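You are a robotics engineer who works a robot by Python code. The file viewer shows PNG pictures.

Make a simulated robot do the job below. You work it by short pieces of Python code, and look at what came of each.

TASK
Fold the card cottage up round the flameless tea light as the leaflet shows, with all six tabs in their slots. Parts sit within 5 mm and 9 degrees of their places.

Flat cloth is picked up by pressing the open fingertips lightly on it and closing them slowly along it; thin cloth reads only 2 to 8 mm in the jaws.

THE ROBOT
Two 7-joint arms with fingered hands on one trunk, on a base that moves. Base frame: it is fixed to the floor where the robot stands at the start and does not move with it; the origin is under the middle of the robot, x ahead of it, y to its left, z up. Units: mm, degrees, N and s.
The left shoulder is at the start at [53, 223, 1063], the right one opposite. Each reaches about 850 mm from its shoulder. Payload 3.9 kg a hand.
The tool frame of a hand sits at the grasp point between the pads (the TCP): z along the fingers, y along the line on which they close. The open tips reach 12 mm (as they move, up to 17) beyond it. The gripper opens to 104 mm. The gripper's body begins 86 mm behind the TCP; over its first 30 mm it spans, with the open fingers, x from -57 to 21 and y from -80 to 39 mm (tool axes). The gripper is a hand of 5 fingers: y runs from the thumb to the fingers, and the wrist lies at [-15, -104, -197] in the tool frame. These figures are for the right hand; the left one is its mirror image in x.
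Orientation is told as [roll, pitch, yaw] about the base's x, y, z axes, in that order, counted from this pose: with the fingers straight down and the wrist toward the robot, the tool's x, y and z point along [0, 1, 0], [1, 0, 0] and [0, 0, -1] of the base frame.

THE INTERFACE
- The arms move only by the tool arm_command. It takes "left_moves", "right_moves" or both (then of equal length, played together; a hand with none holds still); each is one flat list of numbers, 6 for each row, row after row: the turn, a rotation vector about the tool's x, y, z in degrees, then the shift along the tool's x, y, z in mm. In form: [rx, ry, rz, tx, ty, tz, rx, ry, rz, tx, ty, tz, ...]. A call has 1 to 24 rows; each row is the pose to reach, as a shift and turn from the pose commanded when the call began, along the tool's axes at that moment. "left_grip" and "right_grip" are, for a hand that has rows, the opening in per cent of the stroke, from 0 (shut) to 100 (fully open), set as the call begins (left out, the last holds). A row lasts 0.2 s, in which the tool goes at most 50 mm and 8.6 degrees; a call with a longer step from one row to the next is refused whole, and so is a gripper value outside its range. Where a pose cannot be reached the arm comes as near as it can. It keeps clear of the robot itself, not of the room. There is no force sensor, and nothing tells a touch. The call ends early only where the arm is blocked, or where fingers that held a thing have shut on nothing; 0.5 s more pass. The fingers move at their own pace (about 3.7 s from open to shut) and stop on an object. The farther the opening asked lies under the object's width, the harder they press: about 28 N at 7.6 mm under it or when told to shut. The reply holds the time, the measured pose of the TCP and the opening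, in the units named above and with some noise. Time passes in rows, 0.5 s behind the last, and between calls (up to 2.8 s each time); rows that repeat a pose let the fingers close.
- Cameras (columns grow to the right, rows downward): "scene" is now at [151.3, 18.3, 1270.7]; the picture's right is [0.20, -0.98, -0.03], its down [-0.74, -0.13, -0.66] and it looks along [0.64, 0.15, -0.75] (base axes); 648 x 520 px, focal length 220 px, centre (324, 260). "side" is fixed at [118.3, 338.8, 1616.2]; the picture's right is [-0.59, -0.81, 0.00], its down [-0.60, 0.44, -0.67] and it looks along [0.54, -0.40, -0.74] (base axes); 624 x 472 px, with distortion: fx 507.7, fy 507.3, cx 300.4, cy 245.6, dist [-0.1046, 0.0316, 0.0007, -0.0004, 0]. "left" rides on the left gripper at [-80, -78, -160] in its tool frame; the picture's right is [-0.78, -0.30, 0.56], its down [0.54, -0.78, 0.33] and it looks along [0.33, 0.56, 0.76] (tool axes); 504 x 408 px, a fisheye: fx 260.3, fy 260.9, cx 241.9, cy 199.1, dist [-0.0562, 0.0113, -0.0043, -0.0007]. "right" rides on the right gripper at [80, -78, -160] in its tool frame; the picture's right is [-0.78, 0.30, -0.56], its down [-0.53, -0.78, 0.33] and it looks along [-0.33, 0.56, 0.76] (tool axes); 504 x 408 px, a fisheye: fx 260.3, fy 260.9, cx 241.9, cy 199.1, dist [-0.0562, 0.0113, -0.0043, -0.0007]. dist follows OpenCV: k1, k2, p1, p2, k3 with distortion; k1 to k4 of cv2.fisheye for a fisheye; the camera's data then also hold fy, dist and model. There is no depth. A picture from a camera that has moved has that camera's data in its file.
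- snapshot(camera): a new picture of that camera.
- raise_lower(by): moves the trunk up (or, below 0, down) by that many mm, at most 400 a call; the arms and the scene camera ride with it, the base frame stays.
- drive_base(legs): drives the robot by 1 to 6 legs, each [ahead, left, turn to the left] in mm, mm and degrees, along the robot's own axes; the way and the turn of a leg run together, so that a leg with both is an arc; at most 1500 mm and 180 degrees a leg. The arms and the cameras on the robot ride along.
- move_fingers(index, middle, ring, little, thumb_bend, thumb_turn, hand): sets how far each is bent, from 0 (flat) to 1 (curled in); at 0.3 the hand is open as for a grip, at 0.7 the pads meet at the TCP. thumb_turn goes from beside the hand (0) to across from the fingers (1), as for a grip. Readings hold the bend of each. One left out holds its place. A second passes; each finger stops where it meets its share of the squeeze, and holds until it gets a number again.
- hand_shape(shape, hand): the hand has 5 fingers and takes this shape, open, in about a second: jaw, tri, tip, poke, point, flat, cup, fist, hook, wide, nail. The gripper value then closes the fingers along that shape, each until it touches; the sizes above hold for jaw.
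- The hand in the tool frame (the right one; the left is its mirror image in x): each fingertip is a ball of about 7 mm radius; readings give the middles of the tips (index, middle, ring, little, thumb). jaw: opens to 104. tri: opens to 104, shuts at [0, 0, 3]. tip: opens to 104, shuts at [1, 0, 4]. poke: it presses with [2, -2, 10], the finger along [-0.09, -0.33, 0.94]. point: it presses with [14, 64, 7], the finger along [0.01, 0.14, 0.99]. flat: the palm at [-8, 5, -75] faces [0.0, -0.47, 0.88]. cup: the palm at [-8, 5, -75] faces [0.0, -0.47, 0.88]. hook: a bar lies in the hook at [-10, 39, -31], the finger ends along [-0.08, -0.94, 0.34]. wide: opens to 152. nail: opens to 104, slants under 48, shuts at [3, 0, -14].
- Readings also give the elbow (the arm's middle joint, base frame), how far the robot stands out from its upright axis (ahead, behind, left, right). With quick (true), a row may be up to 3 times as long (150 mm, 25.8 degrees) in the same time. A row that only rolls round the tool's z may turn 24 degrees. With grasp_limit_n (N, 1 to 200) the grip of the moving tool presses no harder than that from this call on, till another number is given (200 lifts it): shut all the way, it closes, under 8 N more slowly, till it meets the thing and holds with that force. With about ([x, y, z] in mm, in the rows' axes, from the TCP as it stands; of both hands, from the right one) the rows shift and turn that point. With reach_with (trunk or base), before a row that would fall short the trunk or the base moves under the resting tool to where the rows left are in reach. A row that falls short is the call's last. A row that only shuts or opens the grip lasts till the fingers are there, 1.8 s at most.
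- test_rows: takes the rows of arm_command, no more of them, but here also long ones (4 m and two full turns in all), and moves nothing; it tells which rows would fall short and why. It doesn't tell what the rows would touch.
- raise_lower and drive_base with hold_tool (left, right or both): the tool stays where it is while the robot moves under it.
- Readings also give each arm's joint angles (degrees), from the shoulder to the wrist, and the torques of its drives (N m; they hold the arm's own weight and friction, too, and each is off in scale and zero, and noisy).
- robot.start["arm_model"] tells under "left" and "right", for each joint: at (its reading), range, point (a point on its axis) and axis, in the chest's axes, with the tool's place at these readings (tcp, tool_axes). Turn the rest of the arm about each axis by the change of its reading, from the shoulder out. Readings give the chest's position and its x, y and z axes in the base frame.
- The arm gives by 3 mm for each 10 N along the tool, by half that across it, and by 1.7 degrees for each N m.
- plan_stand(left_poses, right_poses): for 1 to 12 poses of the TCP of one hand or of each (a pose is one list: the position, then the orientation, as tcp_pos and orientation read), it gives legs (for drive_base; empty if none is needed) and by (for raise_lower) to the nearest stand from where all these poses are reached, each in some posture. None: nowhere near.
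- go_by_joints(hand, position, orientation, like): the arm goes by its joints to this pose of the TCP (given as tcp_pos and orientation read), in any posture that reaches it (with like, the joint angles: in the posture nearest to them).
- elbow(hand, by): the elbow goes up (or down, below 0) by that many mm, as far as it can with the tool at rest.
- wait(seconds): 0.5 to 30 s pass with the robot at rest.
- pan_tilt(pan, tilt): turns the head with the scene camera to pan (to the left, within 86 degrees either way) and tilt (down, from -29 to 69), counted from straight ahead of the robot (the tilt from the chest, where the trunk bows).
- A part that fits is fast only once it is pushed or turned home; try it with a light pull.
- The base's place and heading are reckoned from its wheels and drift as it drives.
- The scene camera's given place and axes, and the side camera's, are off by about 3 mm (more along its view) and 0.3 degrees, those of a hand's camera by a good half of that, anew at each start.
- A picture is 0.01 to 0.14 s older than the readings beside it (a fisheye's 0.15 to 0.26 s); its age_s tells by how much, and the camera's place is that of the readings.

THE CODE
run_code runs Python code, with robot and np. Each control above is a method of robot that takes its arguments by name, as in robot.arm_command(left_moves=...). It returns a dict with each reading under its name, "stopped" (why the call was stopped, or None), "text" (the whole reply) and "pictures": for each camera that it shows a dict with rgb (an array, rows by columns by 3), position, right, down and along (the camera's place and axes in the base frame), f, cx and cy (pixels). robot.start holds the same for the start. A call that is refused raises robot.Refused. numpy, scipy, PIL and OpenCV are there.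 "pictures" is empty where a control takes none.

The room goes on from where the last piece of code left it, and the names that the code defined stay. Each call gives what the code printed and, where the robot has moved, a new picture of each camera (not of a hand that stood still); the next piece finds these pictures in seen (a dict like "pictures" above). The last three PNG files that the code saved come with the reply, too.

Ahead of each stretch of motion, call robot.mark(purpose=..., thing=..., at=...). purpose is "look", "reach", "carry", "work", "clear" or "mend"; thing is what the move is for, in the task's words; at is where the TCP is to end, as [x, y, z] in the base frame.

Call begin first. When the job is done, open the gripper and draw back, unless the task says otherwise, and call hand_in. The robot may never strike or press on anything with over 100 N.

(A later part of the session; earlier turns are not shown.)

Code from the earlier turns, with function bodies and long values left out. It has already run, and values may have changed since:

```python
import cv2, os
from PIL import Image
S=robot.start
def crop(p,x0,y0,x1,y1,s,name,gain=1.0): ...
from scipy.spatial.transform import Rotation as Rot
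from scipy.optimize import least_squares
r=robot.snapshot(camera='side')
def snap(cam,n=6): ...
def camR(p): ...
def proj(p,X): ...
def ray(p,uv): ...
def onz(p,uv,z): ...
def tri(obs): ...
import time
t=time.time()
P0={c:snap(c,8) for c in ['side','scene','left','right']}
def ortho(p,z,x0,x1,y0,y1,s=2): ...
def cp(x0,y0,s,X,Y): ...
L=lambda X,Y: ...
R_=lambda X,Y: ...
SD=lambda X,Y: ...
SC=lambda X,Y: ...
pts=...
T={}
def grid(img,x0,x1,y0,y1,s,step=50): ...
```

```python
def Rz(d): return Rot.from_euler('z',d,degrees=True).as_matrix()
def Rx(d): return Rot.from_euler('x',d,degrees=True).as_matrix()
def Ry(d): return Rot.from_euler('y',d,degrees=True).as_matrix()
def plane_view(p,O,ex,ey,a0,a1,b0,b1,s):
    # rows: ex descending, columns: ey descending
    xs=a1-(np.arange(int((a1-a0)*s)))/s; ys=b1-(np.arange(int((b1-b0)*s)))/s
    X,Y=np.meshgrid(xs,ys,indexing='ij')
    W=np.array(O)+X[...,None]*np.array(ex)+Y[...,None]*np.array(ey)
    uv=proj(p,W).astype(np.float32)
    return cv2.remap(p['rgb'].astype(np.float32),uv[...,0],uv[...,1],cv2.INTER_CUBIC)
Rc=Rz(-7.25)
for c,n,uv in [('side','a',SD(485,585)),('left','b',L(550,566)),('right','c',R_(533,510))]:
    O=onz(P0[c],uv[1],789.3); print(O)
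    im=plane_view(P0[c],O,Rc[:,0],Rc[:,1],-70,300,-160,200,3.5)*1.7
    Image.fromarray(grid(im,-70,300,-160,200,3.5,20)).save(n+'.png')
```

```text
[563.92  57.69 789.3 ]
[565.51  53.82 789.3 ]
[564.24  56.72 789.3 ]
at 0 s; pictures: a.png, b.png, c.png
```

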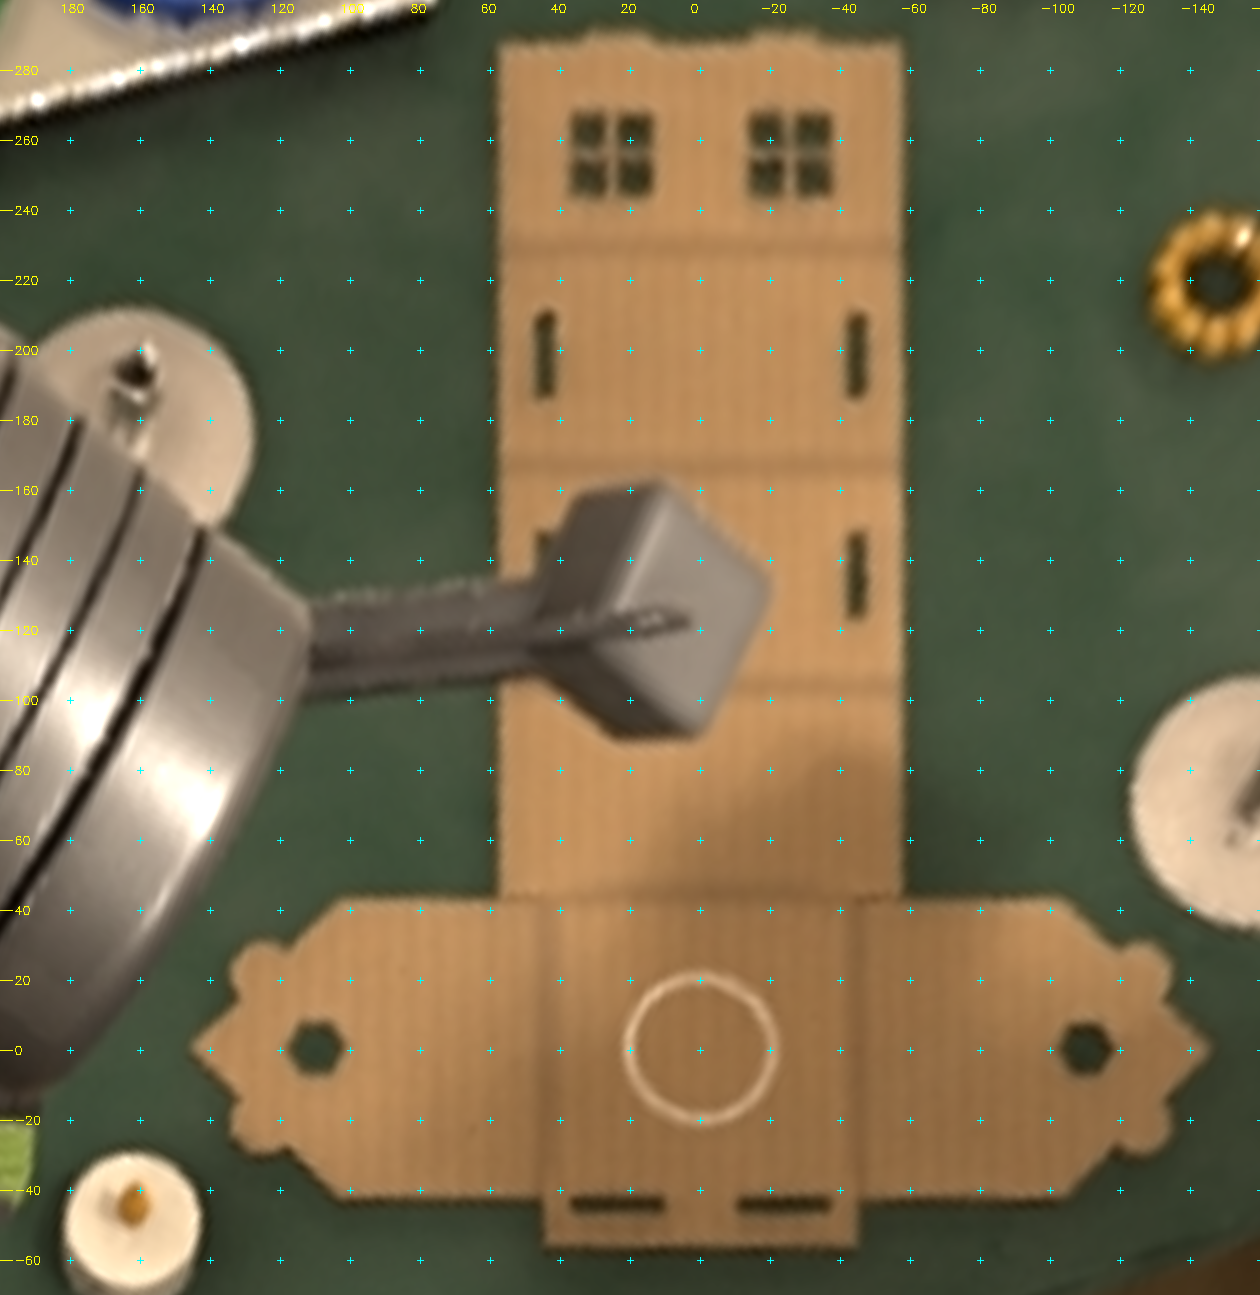

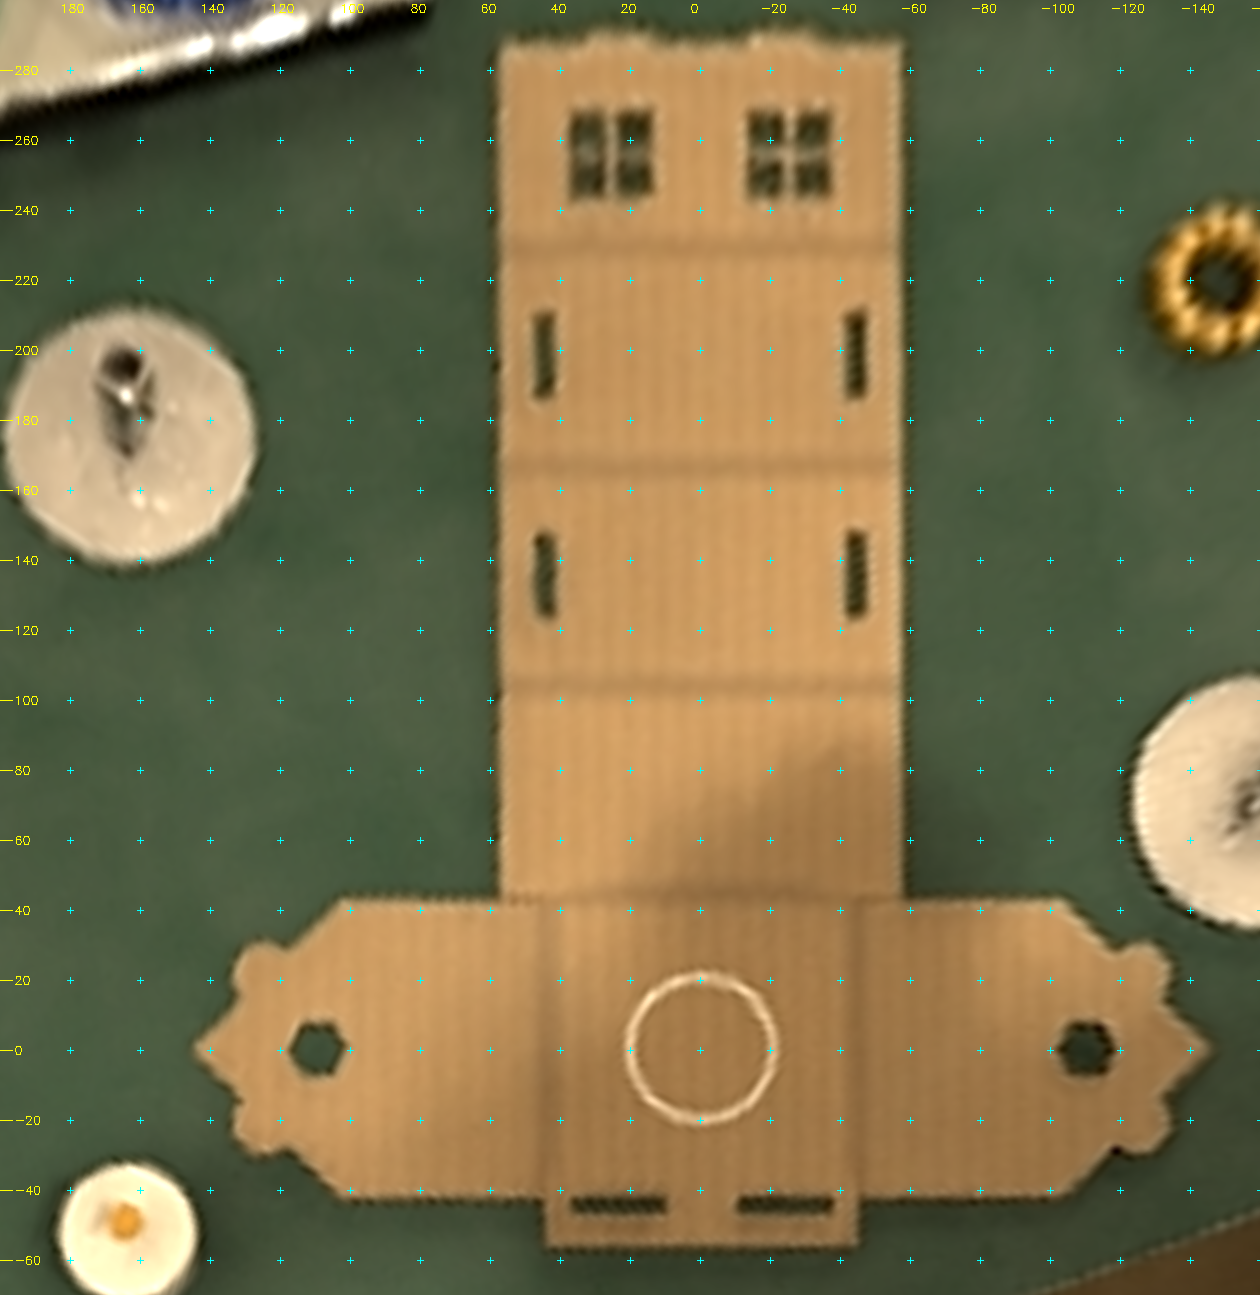

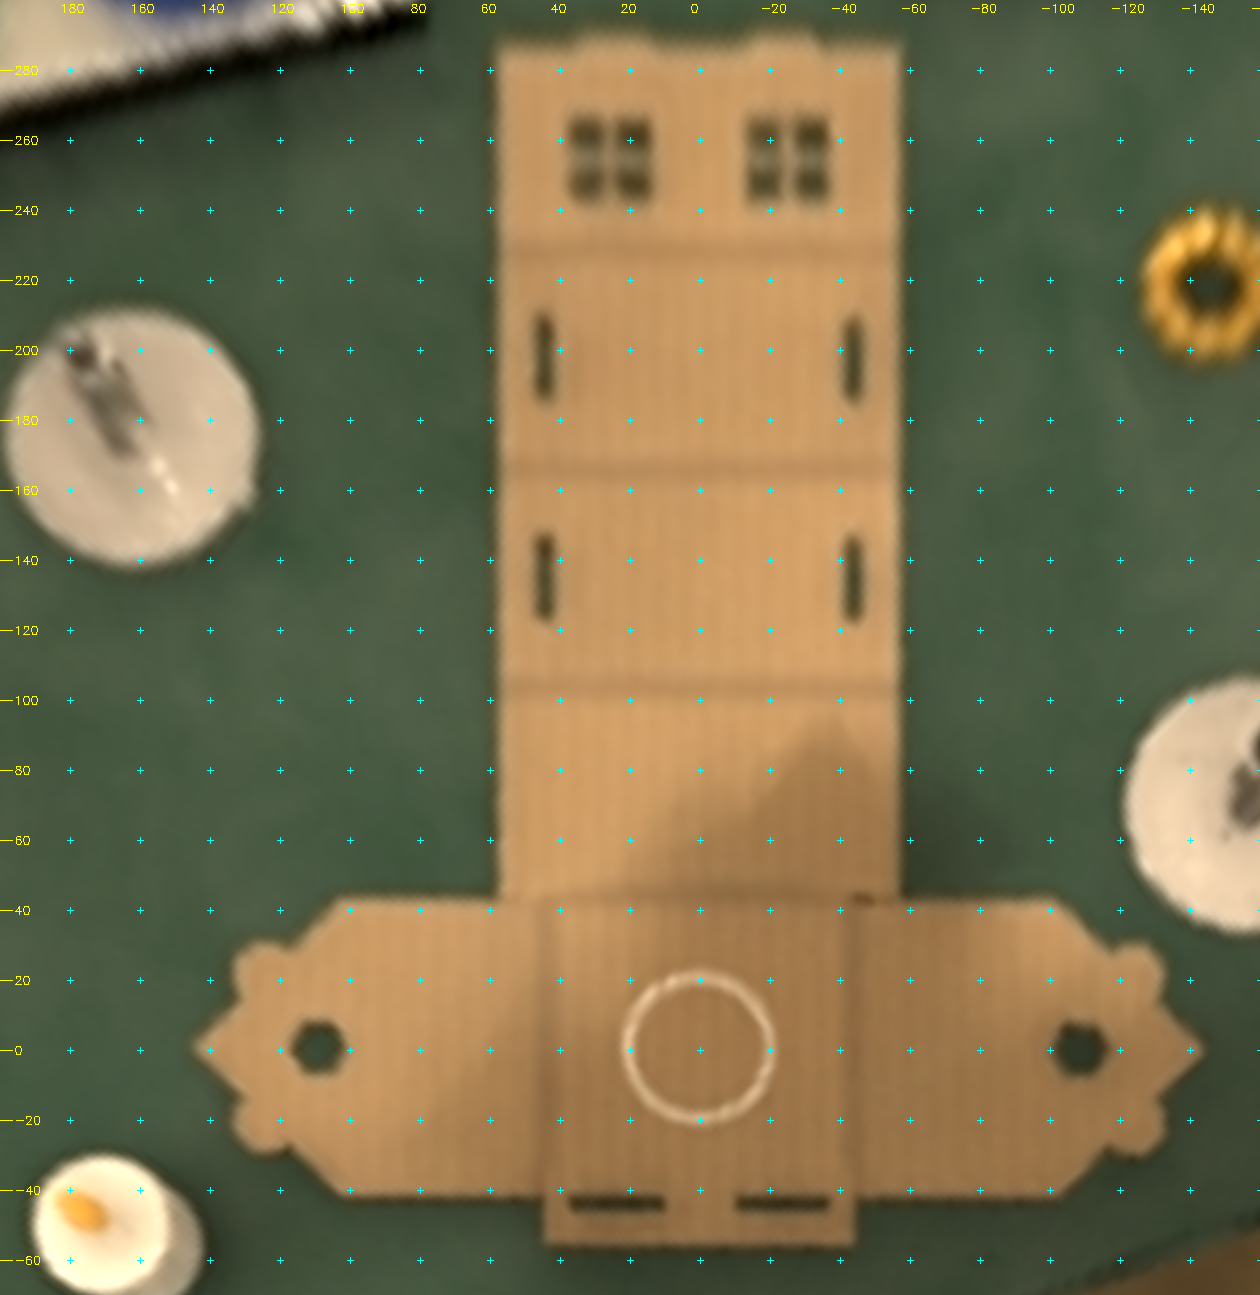

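```python
from scipy.ndimage import map_coordinates, gaussian_filter
R0=np.array([[0,1,0],[1,0,0],[0,0,-1.]])
def ori2R(o): return Rot.from_euler('xyz',o,degrees=True).as_matrix()@R0
def R2ori(R): return Rot.from_matrix(R@R0.T).as_euler('xyz',degrees=True)
def H(R=np.eye(3),p=(0,0,0)):
    M=np.eye(4); M[:3,:3]=R; M[:3,3]=p; return M
def app(M,X): return np.asarray(X,float)@M[:3,:3].T+M[:3,3]
G=dict(a=44.0,b=44.2,hw=60.0,rl=62.3,sw=57.4,lip=56.0,gw=42.4,ap=101.5,fl=58.6,t=3.0,hh=65.3)
def rect(x0,x1,y0,y1): return [(x0,y0),(x1,y0),(x1,y1),(x0,y1)]
def panels(G):
    a,b,sw,rl,gw,ap=G['a'],G['b'],G['sw'],G['rl'],G['gw'],G['ap']
    P={}
    # (outline ccw, free-edge flags, holes)
    P['floor']=(rect(-G['lip'],a,-b,b),[0,0,0,1],[rect(-a-2.4,-a+2.4,10.3,37),rect(-a-2.4,-a+2.4,-37,-10.3)])
    ev=ap-gw; c=np.array([ap-21,-21]); d=np.array([1,1])/2**.5; n=np.array([1,-1])/2**.5
    tab=[c-d*9.7,c-d*8+n*4.5,c-d*4+n*8,c+d*4+n*8,c+d*8+n*4.5,c+d*9.7]
    half=[(0,-gw),(ev,-gw)]+[tuple(x) for x in tab]
    out=half+[(ap,0)]+[(x,-y) for x,y in half[::-1]]
    hexa=[(G['hh']+8.6*np.cos(k*np.pi/3),8.6*np.sin(k*np.pi/3)) for k in range(6)]
    P['gL']=P['gR']=(out,[1]*(len(out)-1)+[0],[hexa])
    P['back']=(rect(0,G['hw'],-sw,sw),[1,0,1,0],[])
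    sl=[rect(rl/2-12.5,rl/2+12.5,s*b-2.5,s*b+2.5) for s in(1,-1)]
    P['r1']=P['r2']=(rect(0,rl,-sw,sw),[1,0,1,0],sl)
    f=G['fl']
    out=[(0,-sw),(f,-sw),(f,-34.5),(f+2.7,-31),(f+2.7,-16),(f,-12.5),(f,12.5),(f+2.7,16),(f+2.7,31),(f,34.5),(f,sw),(0,sw)]
    P['front']=(out,[1]*11+[0],[rect(15.5,39.5,13.2,37.2),rect(15.5,39.5,-37.2,-13.2)])
    return P
def frames(C,G):
    # card frame at the mid-plane of the floor
    F=H(Rz(C['yaw'])@Ry(C.get('pitch',0))@Rx(C.get('roll',0)),(C['x'],C['y'],C['z']))
    o={'floor':F}
    o['gL']=F@H(Rz(90),(0,G['b'],0))@H(Ry(-C['gL']))
    o['gR']=F@H(Rz(-90),(0,-G['b'],0))@H(Ry(-C['gR']))
    o['back']=F@H(Ry(-C['back']),(G['a'],0,0))
    o['r1']=o['back']@H(Ry(-C['r1']),(G['hw'],0,0))
    o['r2']=o['r1']@H(Ry(-C['r2']),(G['rl'],0,0))
    o['front']=o['r2']@H(Ry(-C['front']),(G['rl'],0,0))
    return o
C=dict(x=564.4,y=56.3,z=788.0,yaw=-7.25,gL=0,gR=0,back=0,r1=0,r2=0,front=0)
def samples_flat(G):
    # (panel, point, outward normal)
    out=[]
    for k,(o,fl,holes) in panels(G).items():
        o0=panels(G0)[k][0]
        for i in range(len(o)):
            if not fl[i]: continue
            A=np.array(o[i]);B=np.array(o[(i+1)%len(o)]); L0=np.linalg.norm(np.array(o0[i])-np.array(o0[(i+1)%len(o)]))
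            if L0<15: continue
            d=(B-A)/np.linalg.norm(B-A); n=np.array([d[1],-d[0]])
            for s in np.arange(4,L0-3.9,4)/L0:
                q=A+(B-A)*s; q0=np.array(o0[i])*(1-s)+np.array(o0[(i+1)%len(o)])*s
                if k in('gL','gR') and q0[0]<18: continue
                out.append((k,q,n))
    return out
G0=dict(G)
def adj(p,d):
    q=dict(p); R=camR(p); q['position']=np.array(p['position'])+d[:3]@R
    R2=Rot.from_rotvec(np.radians(d[3:6])).as_matrix()@R
    q['right'],q['down'],q['along']=R2; return q
def find_edge(img,uv,nn,w=3.0,sign=-1):
    s=np.arange(-w,w+.01,.1)
    Q=uv[:,None,:]+s[None,:,None]*nn[:,None,:]
    f=lambda Q:map_coordinates(img,[Q[...,1],Q[...,0]],order=3,mode='nearest')
    g=(f(Q+.5*nn[:,None,:])-f(Q-.5*nn[:,None,:]))
    g=np.abs(g) if sign==0 else g*sign
    i=g.argmax(1); return s[i],g.max(1),(i>0)&(i<len(s)-1)
def world_samples(C,G,top=True):
    F=frames(C,G); S_=samples_flat(G); z=G['t']/2*(1 if top else -1)
    X=np.array([app(F[k],[q[0],q[1],z]) for k,q,n in S_]); N=np.array([F[k][:3,:2]@n for k,q,n in S_]); return X,N
def measure_flat(p,C,G,w=3.0):
    X,N=world_samples(C,G); Tn=np.cross([0,0,1],N)
    uv=proj(p,X); tt=proj(p,X+Tn)-uv; tt/=np.linalg.norm(tt,axis=1)[:,None]; nn=np.c_[tt[:,1],-tt[:,0]]
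    nn*=np.sign(((proj(p,X+N)-uv)*nn).sum(1))[:,None]
    img=gaussian_filter(p['rgb'][...,0].astype(float),.6)
    s,g,ok=find_edge(img,uv,nn,w)
    m=uv+s[:,None]*nn
    col=lambda Q:np.stack([map_coordinates(p['rgb'][...,c].astype(float),[Q[:,1],Q[:,0]],order=1) for c in range(3)],1)
    ci=col(m-2.5*nn); co=col(m+4*nn)
    ok&=(g>8)&(ci[:,0]>1.15*ci[:,1])&(co[:,1]>co[:,0]*1.08)
    return m,nn,ok
PRI={'side':np.array([3,3,5,.3,.3,.3]),'scene':np.array([3,3,5,.3,.3,.3]),'left':np.array([1.7,1.7,2.5,.17,.17,.17]),'right':np.array([1.7,1.7,2.5,.17,.17,.17])}
D={c:np.zeros(6) for c in PRI}
def bundle(views,C,G,D,ck=('x','y','z','yaw','gL','gR','back'),gk=('sw','lip','gw','ap','fl'),its=3):
    cams=list(PRI)
    for it in range(its):
        M=[measure_flat(adj(p,D[c]),C,G) for c,p in views]
        def unpack(x):
            C2=dict(C);G2=dict(G)
            for i,k in enumerate(ck): C2[k]=x[i]
            for i,k in enumerate(gk): G2[k]=x[len(ck)+i]
            o=len(ck)+len(gk); D2={c:x[o+6*i:o+6*i+6] for i,c in enumerate(cams)}
            E=x[o+24:].reshape(-1,6)
            return C2,G2,D2,E
        def res(x):
            C2,G2,D2,E=unpack(x); X,_=world_samples(C2,G2); r=[]
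            for (c,p),(m,nn,ok),e in zip(views,M,E):
                r.append((((proj(adj(p,D2[c]+e),X)-m)*nn).sum(1))[ok]/0.5)
            r+= [D2[c]/PRI[c] for c in cams]+[(E/np.array([.3,.3,.3,.05,.05,.05])).ravel()]
            return np.concatenate(r)
        x0=np.r_[[C[k] for k in ck],[G[k] for k in gk],np.concatenate([D[c] for c in cams]),np.zeros(6*len(views))]
        s=least_squares(res,x0,loss='soft_l1',f_scale=1.5)
        C,G,D,E=unpack(s.x)
    print('n',[int(m[2].sum()) for m in M],'rms px',np.sqrt(np.mean(s.fun**2))*.5)
    cov=np.linalg.inv(s.jac.T@s.jac); print('sd',np.sqrt(np.diag(cov))[:len(ck)])
    return C,G,D
views=[(c,P0[c]) for c in P0]
C1,G1,D1=bundle(views,C,G,D)
rd=lambda d:{k:(round(float(v),2) if np.isscalar(v) else np.round(v,2)) for k,v in d.items()}
print(rd(C1),rd(G1),rd(D1))
def overlay(p,C,G,box,s,name,gain=1.7,pts=None,only=None,ret=False):
    x0,y0,x1,y1=box
    a=p['rgb'][y0:y1,x0:x1].astype(np.float32)*gain
    a=np.clip(cv2.resize(a,None,fx=s,fy=s,interpolation=cv2.INTER_CUBIC),0,255).astype(np.uint8).copy()
    tp=lambda X:((proj(p,X)-[x0,y0]+.5)*s-.5)
    if C is not None:
      F=frames(C,G)
      for k,(o,fl,holes) in panels(G).items():
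        if only and k not in only: continue
        sg=np.sign((np.array(p['position'])-F[k][:3,3])@F[k][:3,2])
        for poly in [o]+holes:
            q=np.array(poly+poly[:1],float); q=np.concatenate([np.linspace(q[i],q[i+1],6) for i in range(len(poly))])
            cv2.polylines(a,[np.round(tp(app(F[k],np.c_[q,np.full(len(q),sg*G['t']/2)]))*16).astype(np.int32)],False,(0,255,255),1,cv2.LINE_AA,4)
    if pts is not None:
        for X in pts:
            u=tp(np.array(X)); rr=np.linalg.norm(tp(np.array(X)+7*camR(p)[0])-u)
            cv2.circle(a,(int(u[0]),int(u[1])),int(rr),(255,0,255),1,cv2.LINE_AA)
    if ret: return a
    Image.fromarray(a).save(name)
overlay(adj(P0['left'],D1['left']),C1,G1,(310,45,490,250),5,'a.png')
crop(P0['right'],170,130,380,350,5,'b.png',2.0)
crop(P0['side'],330,170,560,320,5,'c.png',2.0)
```

```text
n [211, 216, 218, 218] rms px 0.09658190442675371
sd [2.69 1.57 4.35 0.12 0.36 0.35 0.25]
{'x': 566.1, 'y': 55.6, 'z': 786.15, 'yaw': -7.26, 'gL': 0.16, 'gR': -0.19, 'back': 0.03, 'r1': 0.0, 'r2': 0.0, 'front': 0.0} {'a': 44.0, 'b': 44.2, 'hw': 60.0, 'rl': 62.3, 'sw': 57.48, 'lip': 56.44, 'gw': 42.5, 'ap': 101.32, 'fl': 58.54, 't': 3.0, 'hh': 65.3} {'side': array([ 1.22,  1.46,  4.87, -0.1 ,  0.04, -0.05]), 'scene': array([ 0.7 , -0.36, -3.76, -0.02, -0.01,  0.07]), 'left': array([-0.91,  1.12,  1.56, -0.01,  0.02, -0.09]), 'right': array([ 1.37, -0.16,  0.18,  0.08, -0.01,  0.05])}
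at 0 s; pictures: a.png, b.png, c.png
```

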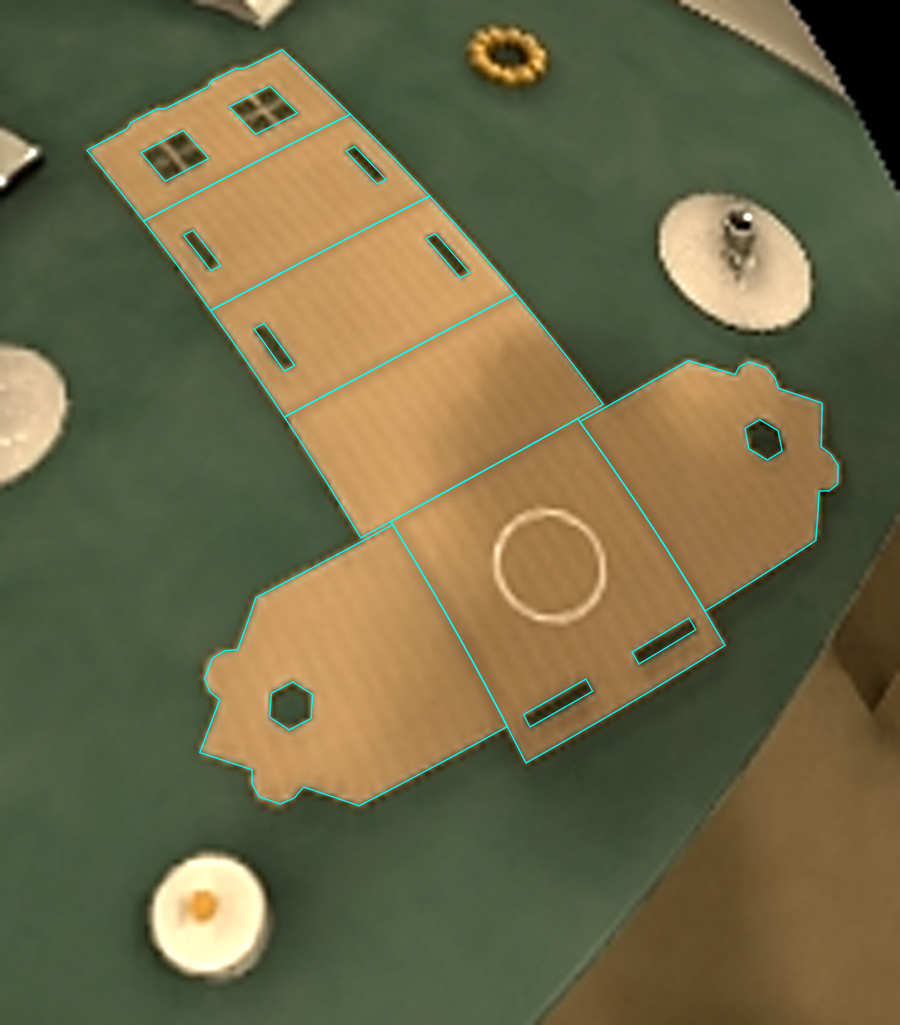

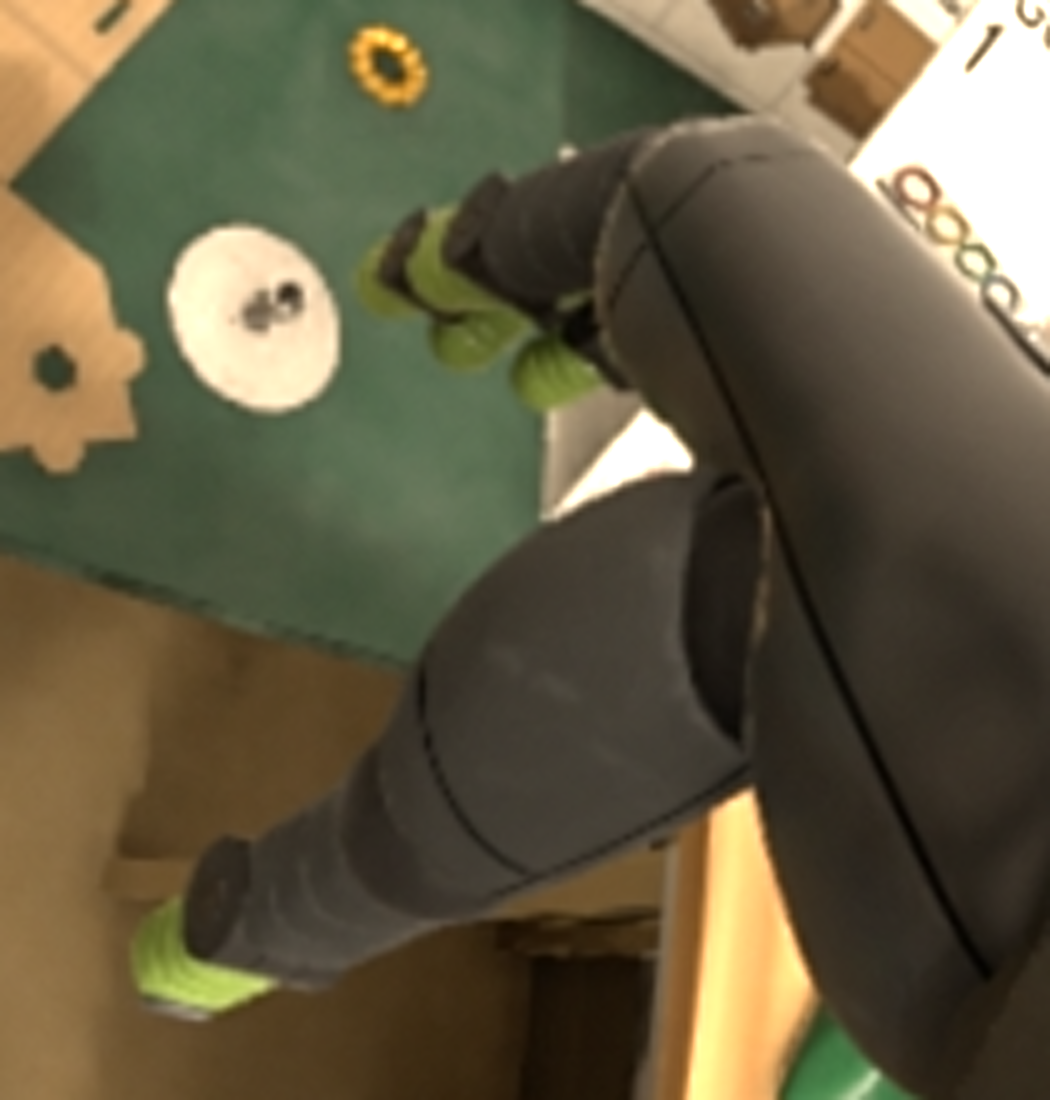

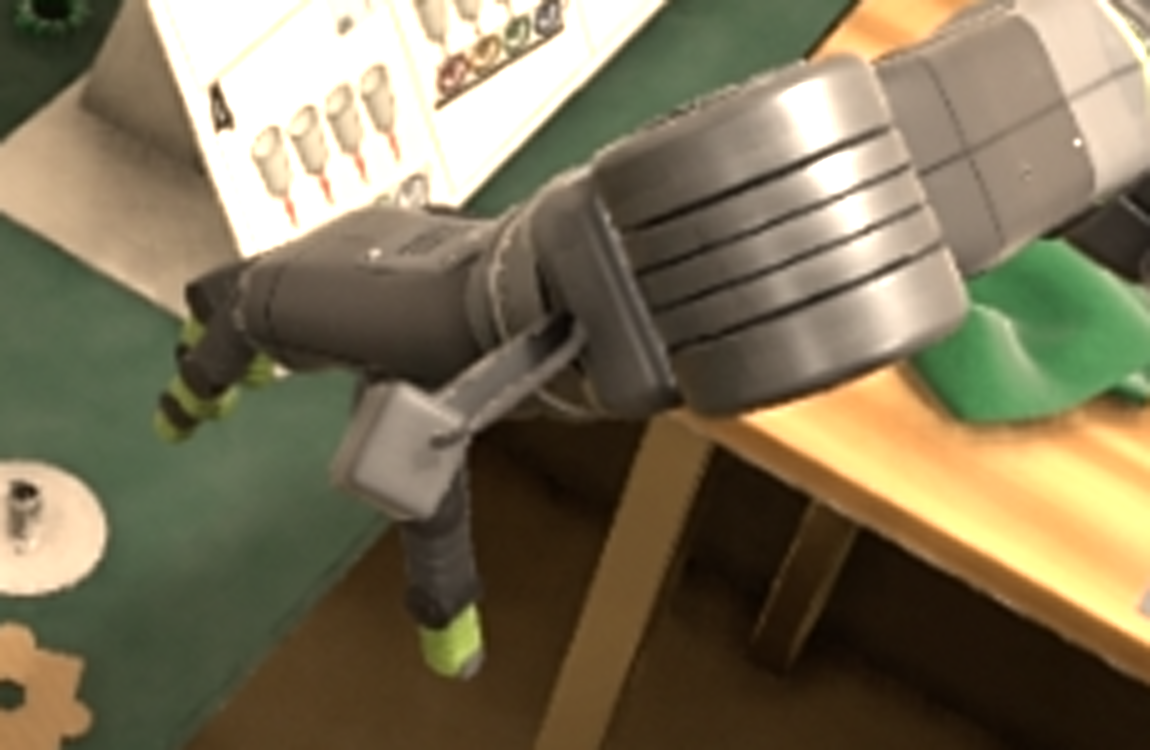

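```python
C,G,D=C1,G1,D1
for k in('gL','gR','back'): C[k]=0.
AM=S['arm_model']
def chestH(r): 
    R=np.array(r['chest axes']).T; u,s,vt=np.linalg.svd(R); return H(u@vt,r['chest position'])
def fk(h,q,Ch):
    m=AM[h]; M=Ch.copy(); pts=[]
    for i in range(7):
        p=np.array(m['point'][i]); a=np.array(m['axis'][i]); a=a/np.linalg.norm(a)
        pts.append(app(M,p))
        R=Rot.from_rotvec(a*np.radians(q[i]-m['at'][i])).as_matrix(); M=M@H(R,p-R@p)
    R=np.array(m['tool_axes']).T; u,s,vt=np.linalg.svd(R)
    return M@H(u@vt,m['tcp']),np.array(pts)
def perr(A,B): return np.r_[A[:3,3]-B[:3,3],np.degrees(Rot.from_matrix(A[:3,:3]@B[:3,:3].T).as_rotvec())]
def ik(h,Tt,q0,Ch):
    rg=np.array(AM[h]['range']); q0=np.clip(q0,rg[:,0]+.5,rg[:,1]-.5); mid=rg.mean(1); hw=(rg[:,1]-rg[:,0])/2
    def f(q):
        e=perr(fk(h,q,Ch)[0],Tt); return np.r_[e[:3],e[3:]*3,(q-q0)*.005,((q-mid)/hw)**5*.5]
    s=least_squares(f,q0,bounds=(rg[:,0],rg[:,1])); return s.x,np.linalg.norm(s.fun[:6])
last=S
def meas(h,r=None):
    r=r or last; return H(ori2R(r[h+'_orientation']),r[h+'_tcp_pos'])
CMD={h:H(R0,S[h+'_tcp_pos']) for h in('left','right')}
for h in CMD: print(h,perr(fk(h,S[h+'_joint angles'],chestH(S))[0],CMD[h]))
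from scipy.spatial.transform import Slerp
def lerpT(A,B,s):
    rv=Rot.from_matrix(B[:3,:3]@A[:3,:3].T).as_rotvec()
    return H(Rot.from_rotvec(rv*s).as_matrix()@A[:3,:3],A[:3,3]*(1-s)+B[:3,3]*s)
def line(A,B,mm=35,dg=7,ease=True,n=None):
    e=perr(B,A); k=1.35 if ease else 1
    n=n or max(1,int(np.ceil(k*max(np.linalg.norm(e[:3])/mm,np.linalg.norm(e[3:])/dg))))
    ss=np.arange(1,n+1)/n
    if ease: ss=.35*ss+.65*(3*ss**2-2*ss**3)
    return [lerpT(A,B,s) for s in ss]
def bez(Ts,n):
    out=[]
    for s in np.arange(1,n+1)/n:
        s=.35*s+.65*(3*s**2-2*s**3); L_=list(Ts)
        while len(L_)>1: L_=[lerpT(L_[i],L_[i+1],s) for i in range(len(L_)-1)]
        out.append(L_[0])
    return out
def rows(h,Ts):
    Ti=np.linalg.inv(CMD[h]); o=[]
    for T_ in Ts:
        M=Ti@T_; o+=list(np.degrees(Rot.from_matrix(M[:3,:3]).as_rotvec()))+list(M[:3,3])
    return [round(float(x),3) for x in o]
def steps(h,Ts):
    e=np.array([perr(b,a) for a,b in zip([CMD[h]]+Ts[:-1],Ts)]); return len(Ts),np.linalg.norm(e[:,:3],axis=1).max().round(1),np.linalg.norm(e[:,3:],axis=1).max().round(1)
LOG=[]
def status(r,hs=('left','right')):
    print('t',r['time'],'stopped',r['stopped'])
    for h in hs:
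        print(h,'tcp',r[h+'_tcp_pos'],r[h+'_orientation'],'err',perr(meas(h,r),CMD[h]),'open',r[h+'_opening'])
        print('   q',r[h+'_joint angles'],'tau',r[h+'_joint torques']); print('   bend',r[h+'_bend'],'tips',r[h+'_fingertips'])
def go(left=None,right=None,**kw):
    global last
    n=max(len(left or []),len(right or [])); a={}
    for h,Ts in(('left',left),('right',right)):
        if Ts: a[h+'_moves']=rows(h,list(Ts)+[Ts[-1]]*(n-len(Ts)))
    r=robot.arm_command(**a,**kw); last=r
    for h,Ts in(('left',left),('right',right)):
        if Ts: CMD[h]=Ts[-1].copy()
    LOG.append(({k:v for k,v in r.items() if k!='pictures'},{h:CMD[h].copy() for h in CMD}))
    status(r)
    if r['stopped']: print(r['text'])
    return r
def CF(C): return H(Rz(C['yaw']),(C['x'],C['y'],C['z']))
# tea light: fit its top disc
def disc_fit(views,X0,r0,w=2.5,thr=10):
    x=np.r_[X0,r0]; th=np.linspace(0,2*np.pi,60,endpoint=False); E=np.c_[np.cos(th),np.sin(th),0*th]
    for it in range(3):
        M=[]
        for p in views:
            uv=proj(p,x[:3]+x[3]*E); tt=proj(p,x[:3]+x[3]*E+np.cross([0,0,1],E)*.1)-uv; tt/=np.linalg.norm(tt,axis=1)[:,None]; nn=np.c_[tt[:,1],-tt[:,0]]
            nn*=np.sign(((proj(p,x[:3]+(x[3]+1)*E)-uv)*nn).sum(1))[:,None]
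            s,g,ok=find_edge(gaussian_filter(p['rgb'][...,2].astype(float),.5),uv,nn,w); M.append((uv+s[:,None]*nn,nn,ok&(g>thr)))
        s=least_squares(lambda x:np.concatenate([((proj(p,x[:3]+x[3]*E)-m)*nn).sum(1)[ok] for p,(m,nn,ok) in zip(views,M)]),x,loss='cauchy',f_scale=.3); x=s.x
    return x,np.sqrt(np.mean(s.fun**2))
A0={c:adj(P0[c],D[c]) for c in P0}
TL,e=disc_fit(list(A0.values()),[531,224,800],19); print('light',TL,e,app(np.linalg.inv(CF(C)),TL[:3]))
print('flame',tri([(A0['left'],L(203,904)[1]),(A0['right'],R_(113,278)[1]),(A0['side'],SD(137,862)[1])]))
print('stemR',tri([(A0['left'],L(741,221)[1]),(A0['right'],R_(1014,647)[1]),(A0['side'],SD(750,267)[1])]))
Ch=chestH(S)
for yaw in(0,-20,-40,-60):
  for P_ in([531,224,795],[566,56,797]):
    q,e=ik('left',H(ori2R([0,0,yaw]),P_),np.array(S['left_joint angles']),Ch); print(yaw,P_,q.round(),round(e,2),fk('left',q,Ch)[1][[3,5]].round().tolist())
```

```text
left [-3.68 -0.03  2.37  0.01 -0.07  0.03]
right [-4.49 -0.29  1.07 -0.08  0.07  0.01]
light [530.75 224.3  801.58  18.66] 0.20057049277940636 [-56.38 162.88  15.43]
flame (array([530.93, 224.14, 811.43]), [array([-0.3, -0. ]), array([-0.1,  0.2]), array([ 0.1, -0.1])])
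stemR (array([ 614.5 , -110.87,  810.65]), [array([0.1, 0.1]), array([ 0.2, -0.1]), array([-0. ,  0.1])])
0 [531, 224, 795] [ 53.  46. -45. 113.  37. -83.  48.] 0.0 [[228.0, 451.0, 906.0], [427.0, 239.0, 992.0]]
0 [566, 56, 797] [ 67.  21. -62.  98.  29. -90.  60.] 0.0 [[323.0, 327.0, 910.0], [462.0, 71.0, 994.0]]
-20 [531, 224, 795] [ 50.  48. -39. 110.  50. -75.  23.] 0.0 [[215.0, 459.0, 903.0], [438.0, 274.0, 992.0]]
-20 [566, 56, 797] [ 64.  24. -55.  98.  37. -81.  36.] 0.0 [[310.0, 342.0, 897.0], [473.0, 106.0, 994.0]]
-40 [531, 224, 795] [ 49.  47. -34. 104.  64. -73.  -4.] 0.0 [[216.0, 455.0, 898.0], [461.0, 303.0, 992.0]]
-40 [566, 56, 797] [ 62.  25. -50.  95.  50. -75.  11.] 0.0 [[305.0, 348.0, 894.0], [496.0, 135.0, 994.0]]
-60 [531, 224, 795] [ 51.  43. -31.  95.  76. -79. -30.] 0.0 [[231.0, 441.0, 894.0], [492.0, 322.0, 992.0]]
-60 [566, 56, 797] [ 63.  23. -46.  87.  63. -76. -16.] 0.0 [[309.0, 340.0, 895.0], [527.0, 154.0, 994.0]]
at 0 s; pictures: none, as the robot has not moved
```

```python
for uv in[(153,240),(186,240),(180,222)]: print('glass',onz(A0['scene'],uv,785))
RL=ori2R([0,0,-25])
def at(R,P_,off=(0,0,0)): return H(R,np.array(P_,float)-R@np.array(off,float))
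T1=at(RL,[TL[0],TL[1],835],(2,0,0))
path=bez([CMD['left'],at(RL,[TL[0],TL[1],930],(2,0,0)),T1],9); print(steps('left',path))
print(robot.test_rows(left_moves=rows('left',path))['text'])
robot.mark(purpose='reach',thing='flameless tea light',at=[float(TL[0]),float(TL[1]),799.])
r=go(left=path,left_grip=55)
```

```text
glass [550.2  690.05 785.  ]
glass [569.28 579.66 785.  ]
glass [649.48 658.38 785.  ]
(9, np.float64(32.3), np.float64(4.9))
every row is in reach
left fingertips at the last pose, as now bent (base frame): [[578.0, 192.0, 833.0], [586.0, 207.0, 832.0], [594.0, 222.0, 836.0], [598.0, 237.0, 855.0], [474.0, 247.0, 834.0]]
t 2.9 stopped None
left tcp [527.0, 219.2, 838.2] [0.0, 0.0, -25.0] err [-2.91 -3.28  3.2   0.    0.    0.  ] open 56.5
   q [55.4, 49.1, -37.8, 111.5, 56.9, -78.8, 18.9] tau [14.7, 5.17, 6.03, 2.79, -0.18, 0.65, -0.03]
   bend [0.48, 0.48, 0.48, 0.48, 0.48, 1.0] tips [[-5.8, 35.3, 4.3], [10.6, 35.4, 4.5], [27.2, 34.9, -0.1], [41.7, 38.8, -13.6], [0.5, -36.5, 2.9]]
right tcp [433.5, -66.7, 1006.9] [-0.1, 0.1, 0.0] err [ 0.2 -0.4  0.  -0.1  0.1  0. ] open 103.7
   q [101.7, 27.8, -63.3, 122.6, -111.7, 112.6, -96.7] tau [11.12, -0.71, 5.0, -1.0, -0.79, 0.05, 0.12]
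   bend [0.3, 0.3, 0.3, 0.3, 0.3, 0.97] tips [[5.2, 57.9, 3.3], [-10.9, 59.0, 3.9], [-28.5, 59.4, 0.2], [-43.5, 56.5, -18.8], [0.8, -59.3, 1.5]]
at 3 s; pictures: scene, left, side
```

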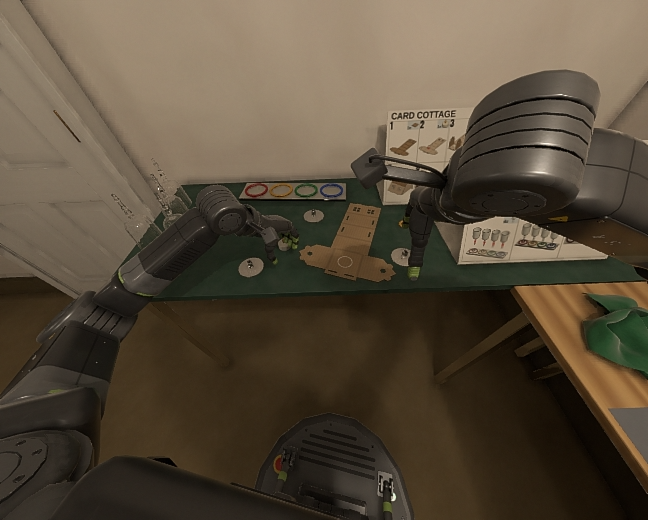

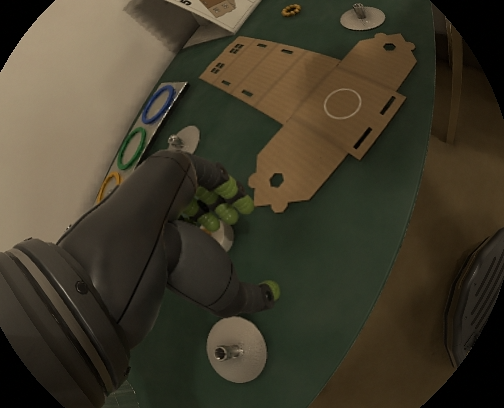

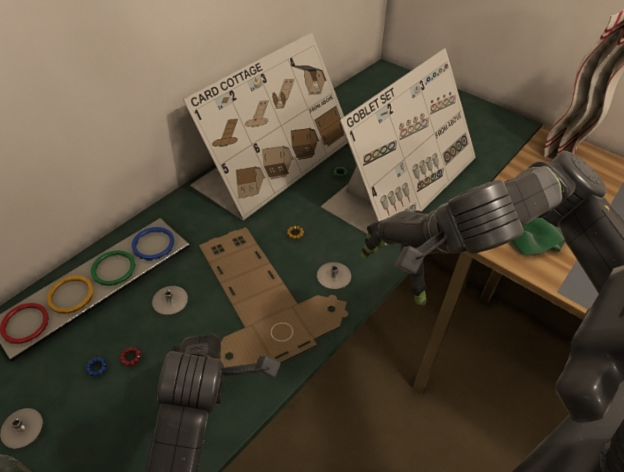

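```python
def camH(p): return H(camR(p).T,p['position'])
CAMT={h:np.linalg.inv(meas(h,S))@camH(S['pictures'][h]) for h in CMD}
print(CAMT['left'],np.linalg.inv(meas('left'))@camH(r['pictures']['left']) if r['pictures'] else None)
def tcp_of(h,p): return camH(p)@np.linalg.inv(CAMT[h])
P1={c:snap(c,8) for c in['left','side']}
print('tcp now',perr(tcp_of('left',P1['left']),CMD['left']),'start',perr(tcp_of('left',P0['left']),meas('left',S)))
print(r['chest position'],r['robot x, y, heading'],perr(fk('left',r['left_joint angles'],chestH(r))[0],meas('left')))
views+= [('left',P1['left']),('side',P1['side'])]
C2,G2,D2=bundle(views,C,G,D,ck=('x','y','z','yaw'))
print(rd(C2),rd(G2),rd(D2))
pl=adj(P1['left'],D2['left'])
overlay(pl,None,G2,(170,140,330,320),6,'a.png',2.2,pts=app(tcp_of('left',P1['left']),r['left_fingertips']))
crop(P1['left'],235,20,425,220,6,'b.png',2.3)
```

```text
[[  -0.78    0.53    0.33  -80.3 ]
 [  -0.3    -0.78    0.55  -79.1 ]
 [   0.55    0.33    0.76 -160.5 ]
 [   0.      0.      0.      1.  ]] None
tcp now [-1.12 -2.12  3.33  0.06 -0.15 -0.03] start [-0.  0.  0.  0.  0. -0.]
[15.0, 1.3, 1068.3] [0.5, -2.3, -0.0] [-2.29  0.64  1.42  0.04 -0.09  0.04]
n [211, 216, 218, 218, 215, 190] rms px 0.0980129975184977
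sd [1.42 1.16 2.18 0.11]
{'x': 566.75, 'y': 55.36, 'z': 785.27, 'yaw': -7.27, 'gL': 0.0, 'gR': 0.0, 'back': 0.0, 'r1': 0.0, 'r2': 0.0, 'front': 0.0} {'a': 44.0, 'b': 44.2, 'hw': 60.0, 'rl': 62.3, 'sw': 57.58, 'lip': 56.55, 'gw': 42.59, 'ap': 101.59, 'fl': 59.13, 't': 3.0, 'hh': 65.3} {'side': array([ 0.94,  2.08,  4.44, -0.15,  0.04, -0.03]), 'scene': array([ 0.54, -0.55, -3.76,  0.01, -0.05,  0.1 ]), 'left': array([-1.3 ,  1.  ,  2.34, -0.01, -0.06, -0.05]), 'right': array([ 1.47, -0.45,  0.46,  0.11, -0.04,  0.09])}
at 3 s; pictures: a.png, b.png
```

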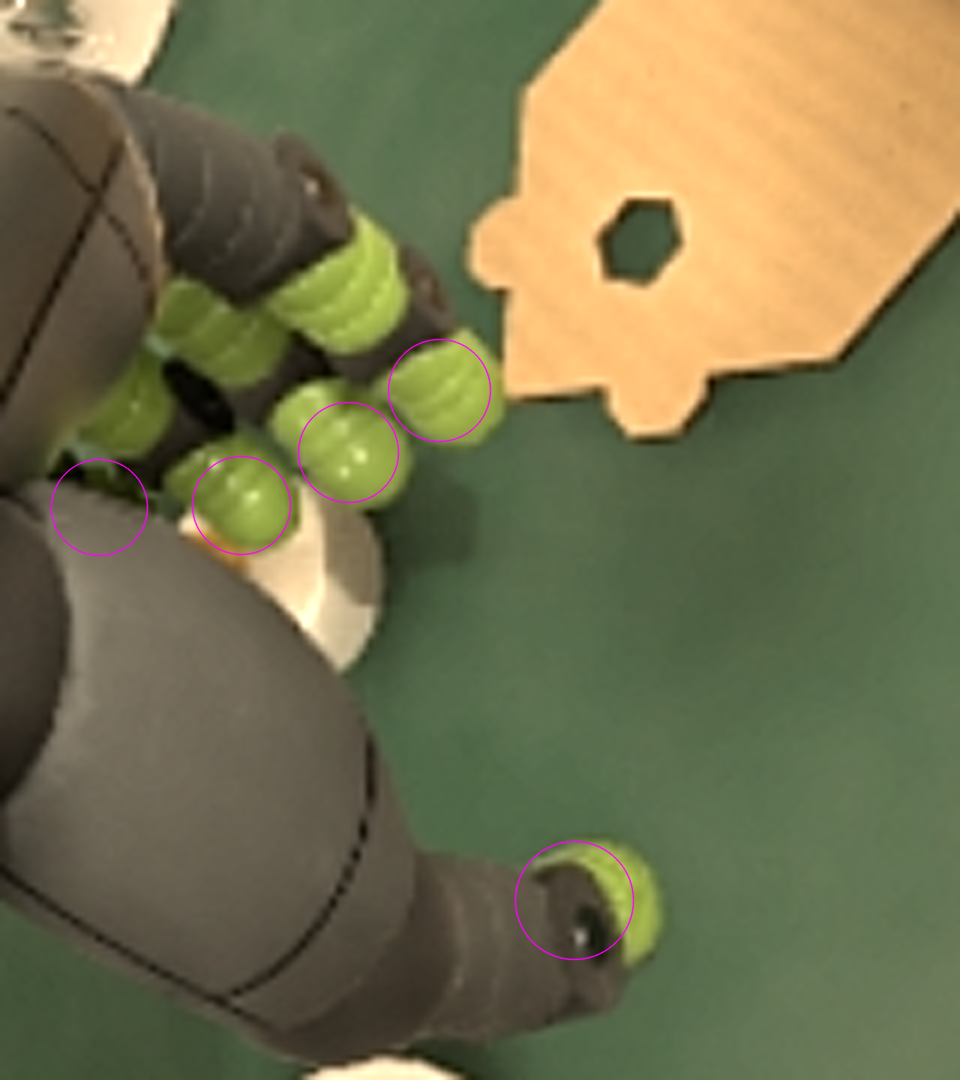

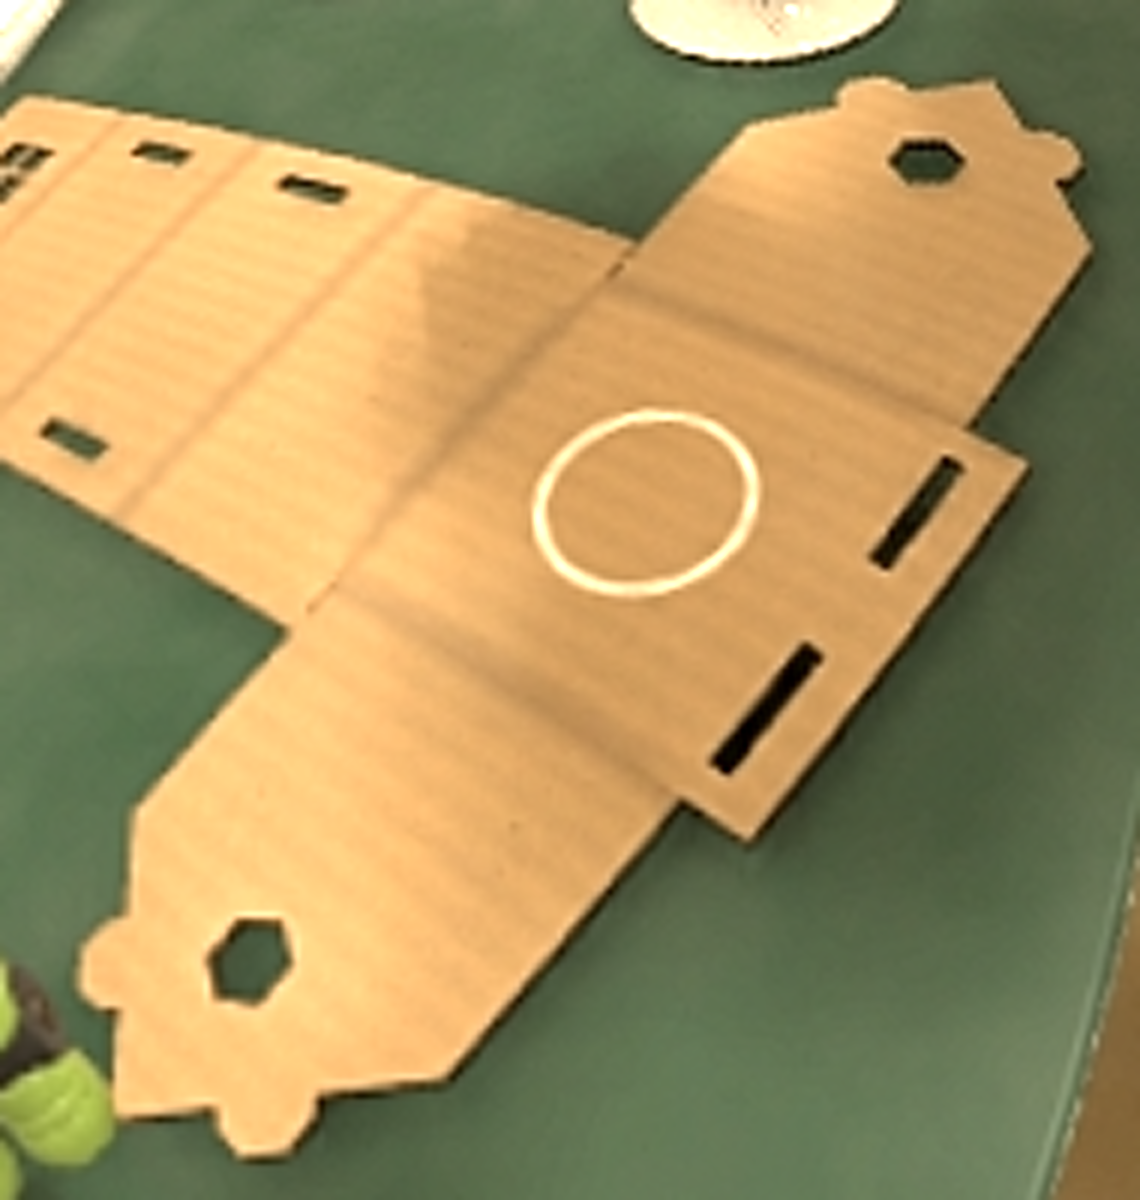

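```python
print(CAMT['right'][:3,3])
print([robot.snapshot(camera='left')['pictures']['left']['position'] for i in range(3)], seen['left']['position'])
C,G,D=C2,G2,D2
A0={c:adj(P0[c],D[c]) for c in P0}
TL,e=disc_fit(list(A0.values()),TL[:3],19); print('light',TL,e)
th=np.linspace(0,2*np.pi,80); E=np.c_[np.cos(th),np.sin(th),0*th]
def draw(a,p,box,s,X,col=(255,0,0)):
    cv2.polylines(a,[np.round(((proj(p,X)-box[:2]+.5)*s-.5)*16).astype(np.int32)],False,col,1,cv2.LINE_AA,4)
ims=[]
for p,box,s in[(pl,(190,205,250,265),9),(A0['right'],(28,102,68,142),13.5),(A0['side'],(194,373,234,413),13.5),(A0['scene'],(270,247,300,277),18)]:
    a=overlay(p,None,G,box,s,None,1.5,ret=True)
    for z,col in[(TL[2],(255,0,0)),(784,(0,128,255))]: draw(a,p,np.array(box),s,np.r_[TL[:2],z]+TL[3]*E,col)
    ims.append(a)
Image.fromarray(np.vstack([np.hstack(ims[:2]),np.hstack(ims[2:])])).save('a.png')
# edge profiles across the card's straight edges
F=CF(C)
for nm,u0,sg,vs in[('front edge gL',-G['gw'],-1,np.arange(55,98,.5)),('back edge gL',G['gw'],1,np.arange(62,98,.5)),('lip',-G['lip'],-1,np.arange(-38,38,.5))]:
    ds=np.arange(-3,5.1,.5); print(nm)
    for ch in(0,1):
        pr=[]
        for d in ds:
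            uv=proj(pl,app(F,np.c_[np.full(len(vs),u0+sg*d),vs,np.full(len(vs),1.5)])); pr.append(map_coordinates(pl['rgb'][...,ch],[uv[:,1],uv[:,0]],order=3).mean())
        print(np.round(pr))
print(app(np.linalg.inv(F),pl['position']))
```

```text
[  80.82  -79.98 -160.2 ]
[array([422.7, 180.9, 998.5]), array([422.7, 180.9, 998.5]), array([422.7, 180.9, 998.5])] [422.7 180.9 998.5]
light [531.32 224.29 800.62  18.68] 0.19876733730413548
front edge gL
[104. 104. 105. 106. 102.  88.  65.  40.  25.  22.  27.  31.  33.  33.  33.  33.  33.]
[78. 79. 81. 82. 80. 70. 51. 30. 19. 21. 28. 34. 37. 38. 38. 39. 39.]
back edge gL
[119. 118. 117. 113. 106.  94.  80.  65.  53.  45.  41.  39.  39.  39.  39.  40.  40.]
[92. 93. 93. 92. 88. 80. 70. 60. 51. 47. 45. 46. 47. 48. 49. 49. 50.]
lip
[92. 92. 93. 94. 93. 82. 59. 34. 20. 19. 23. 26. 27. 26. 26. 27. 27.]
[69. 70. 71. 73. 73. 65. 45. 24. 14. 16. 22. 27. 29. 30. 30. 30. 31.]
[-157.19  108.25  211.84]
at 3 s; pictures: a.png
```

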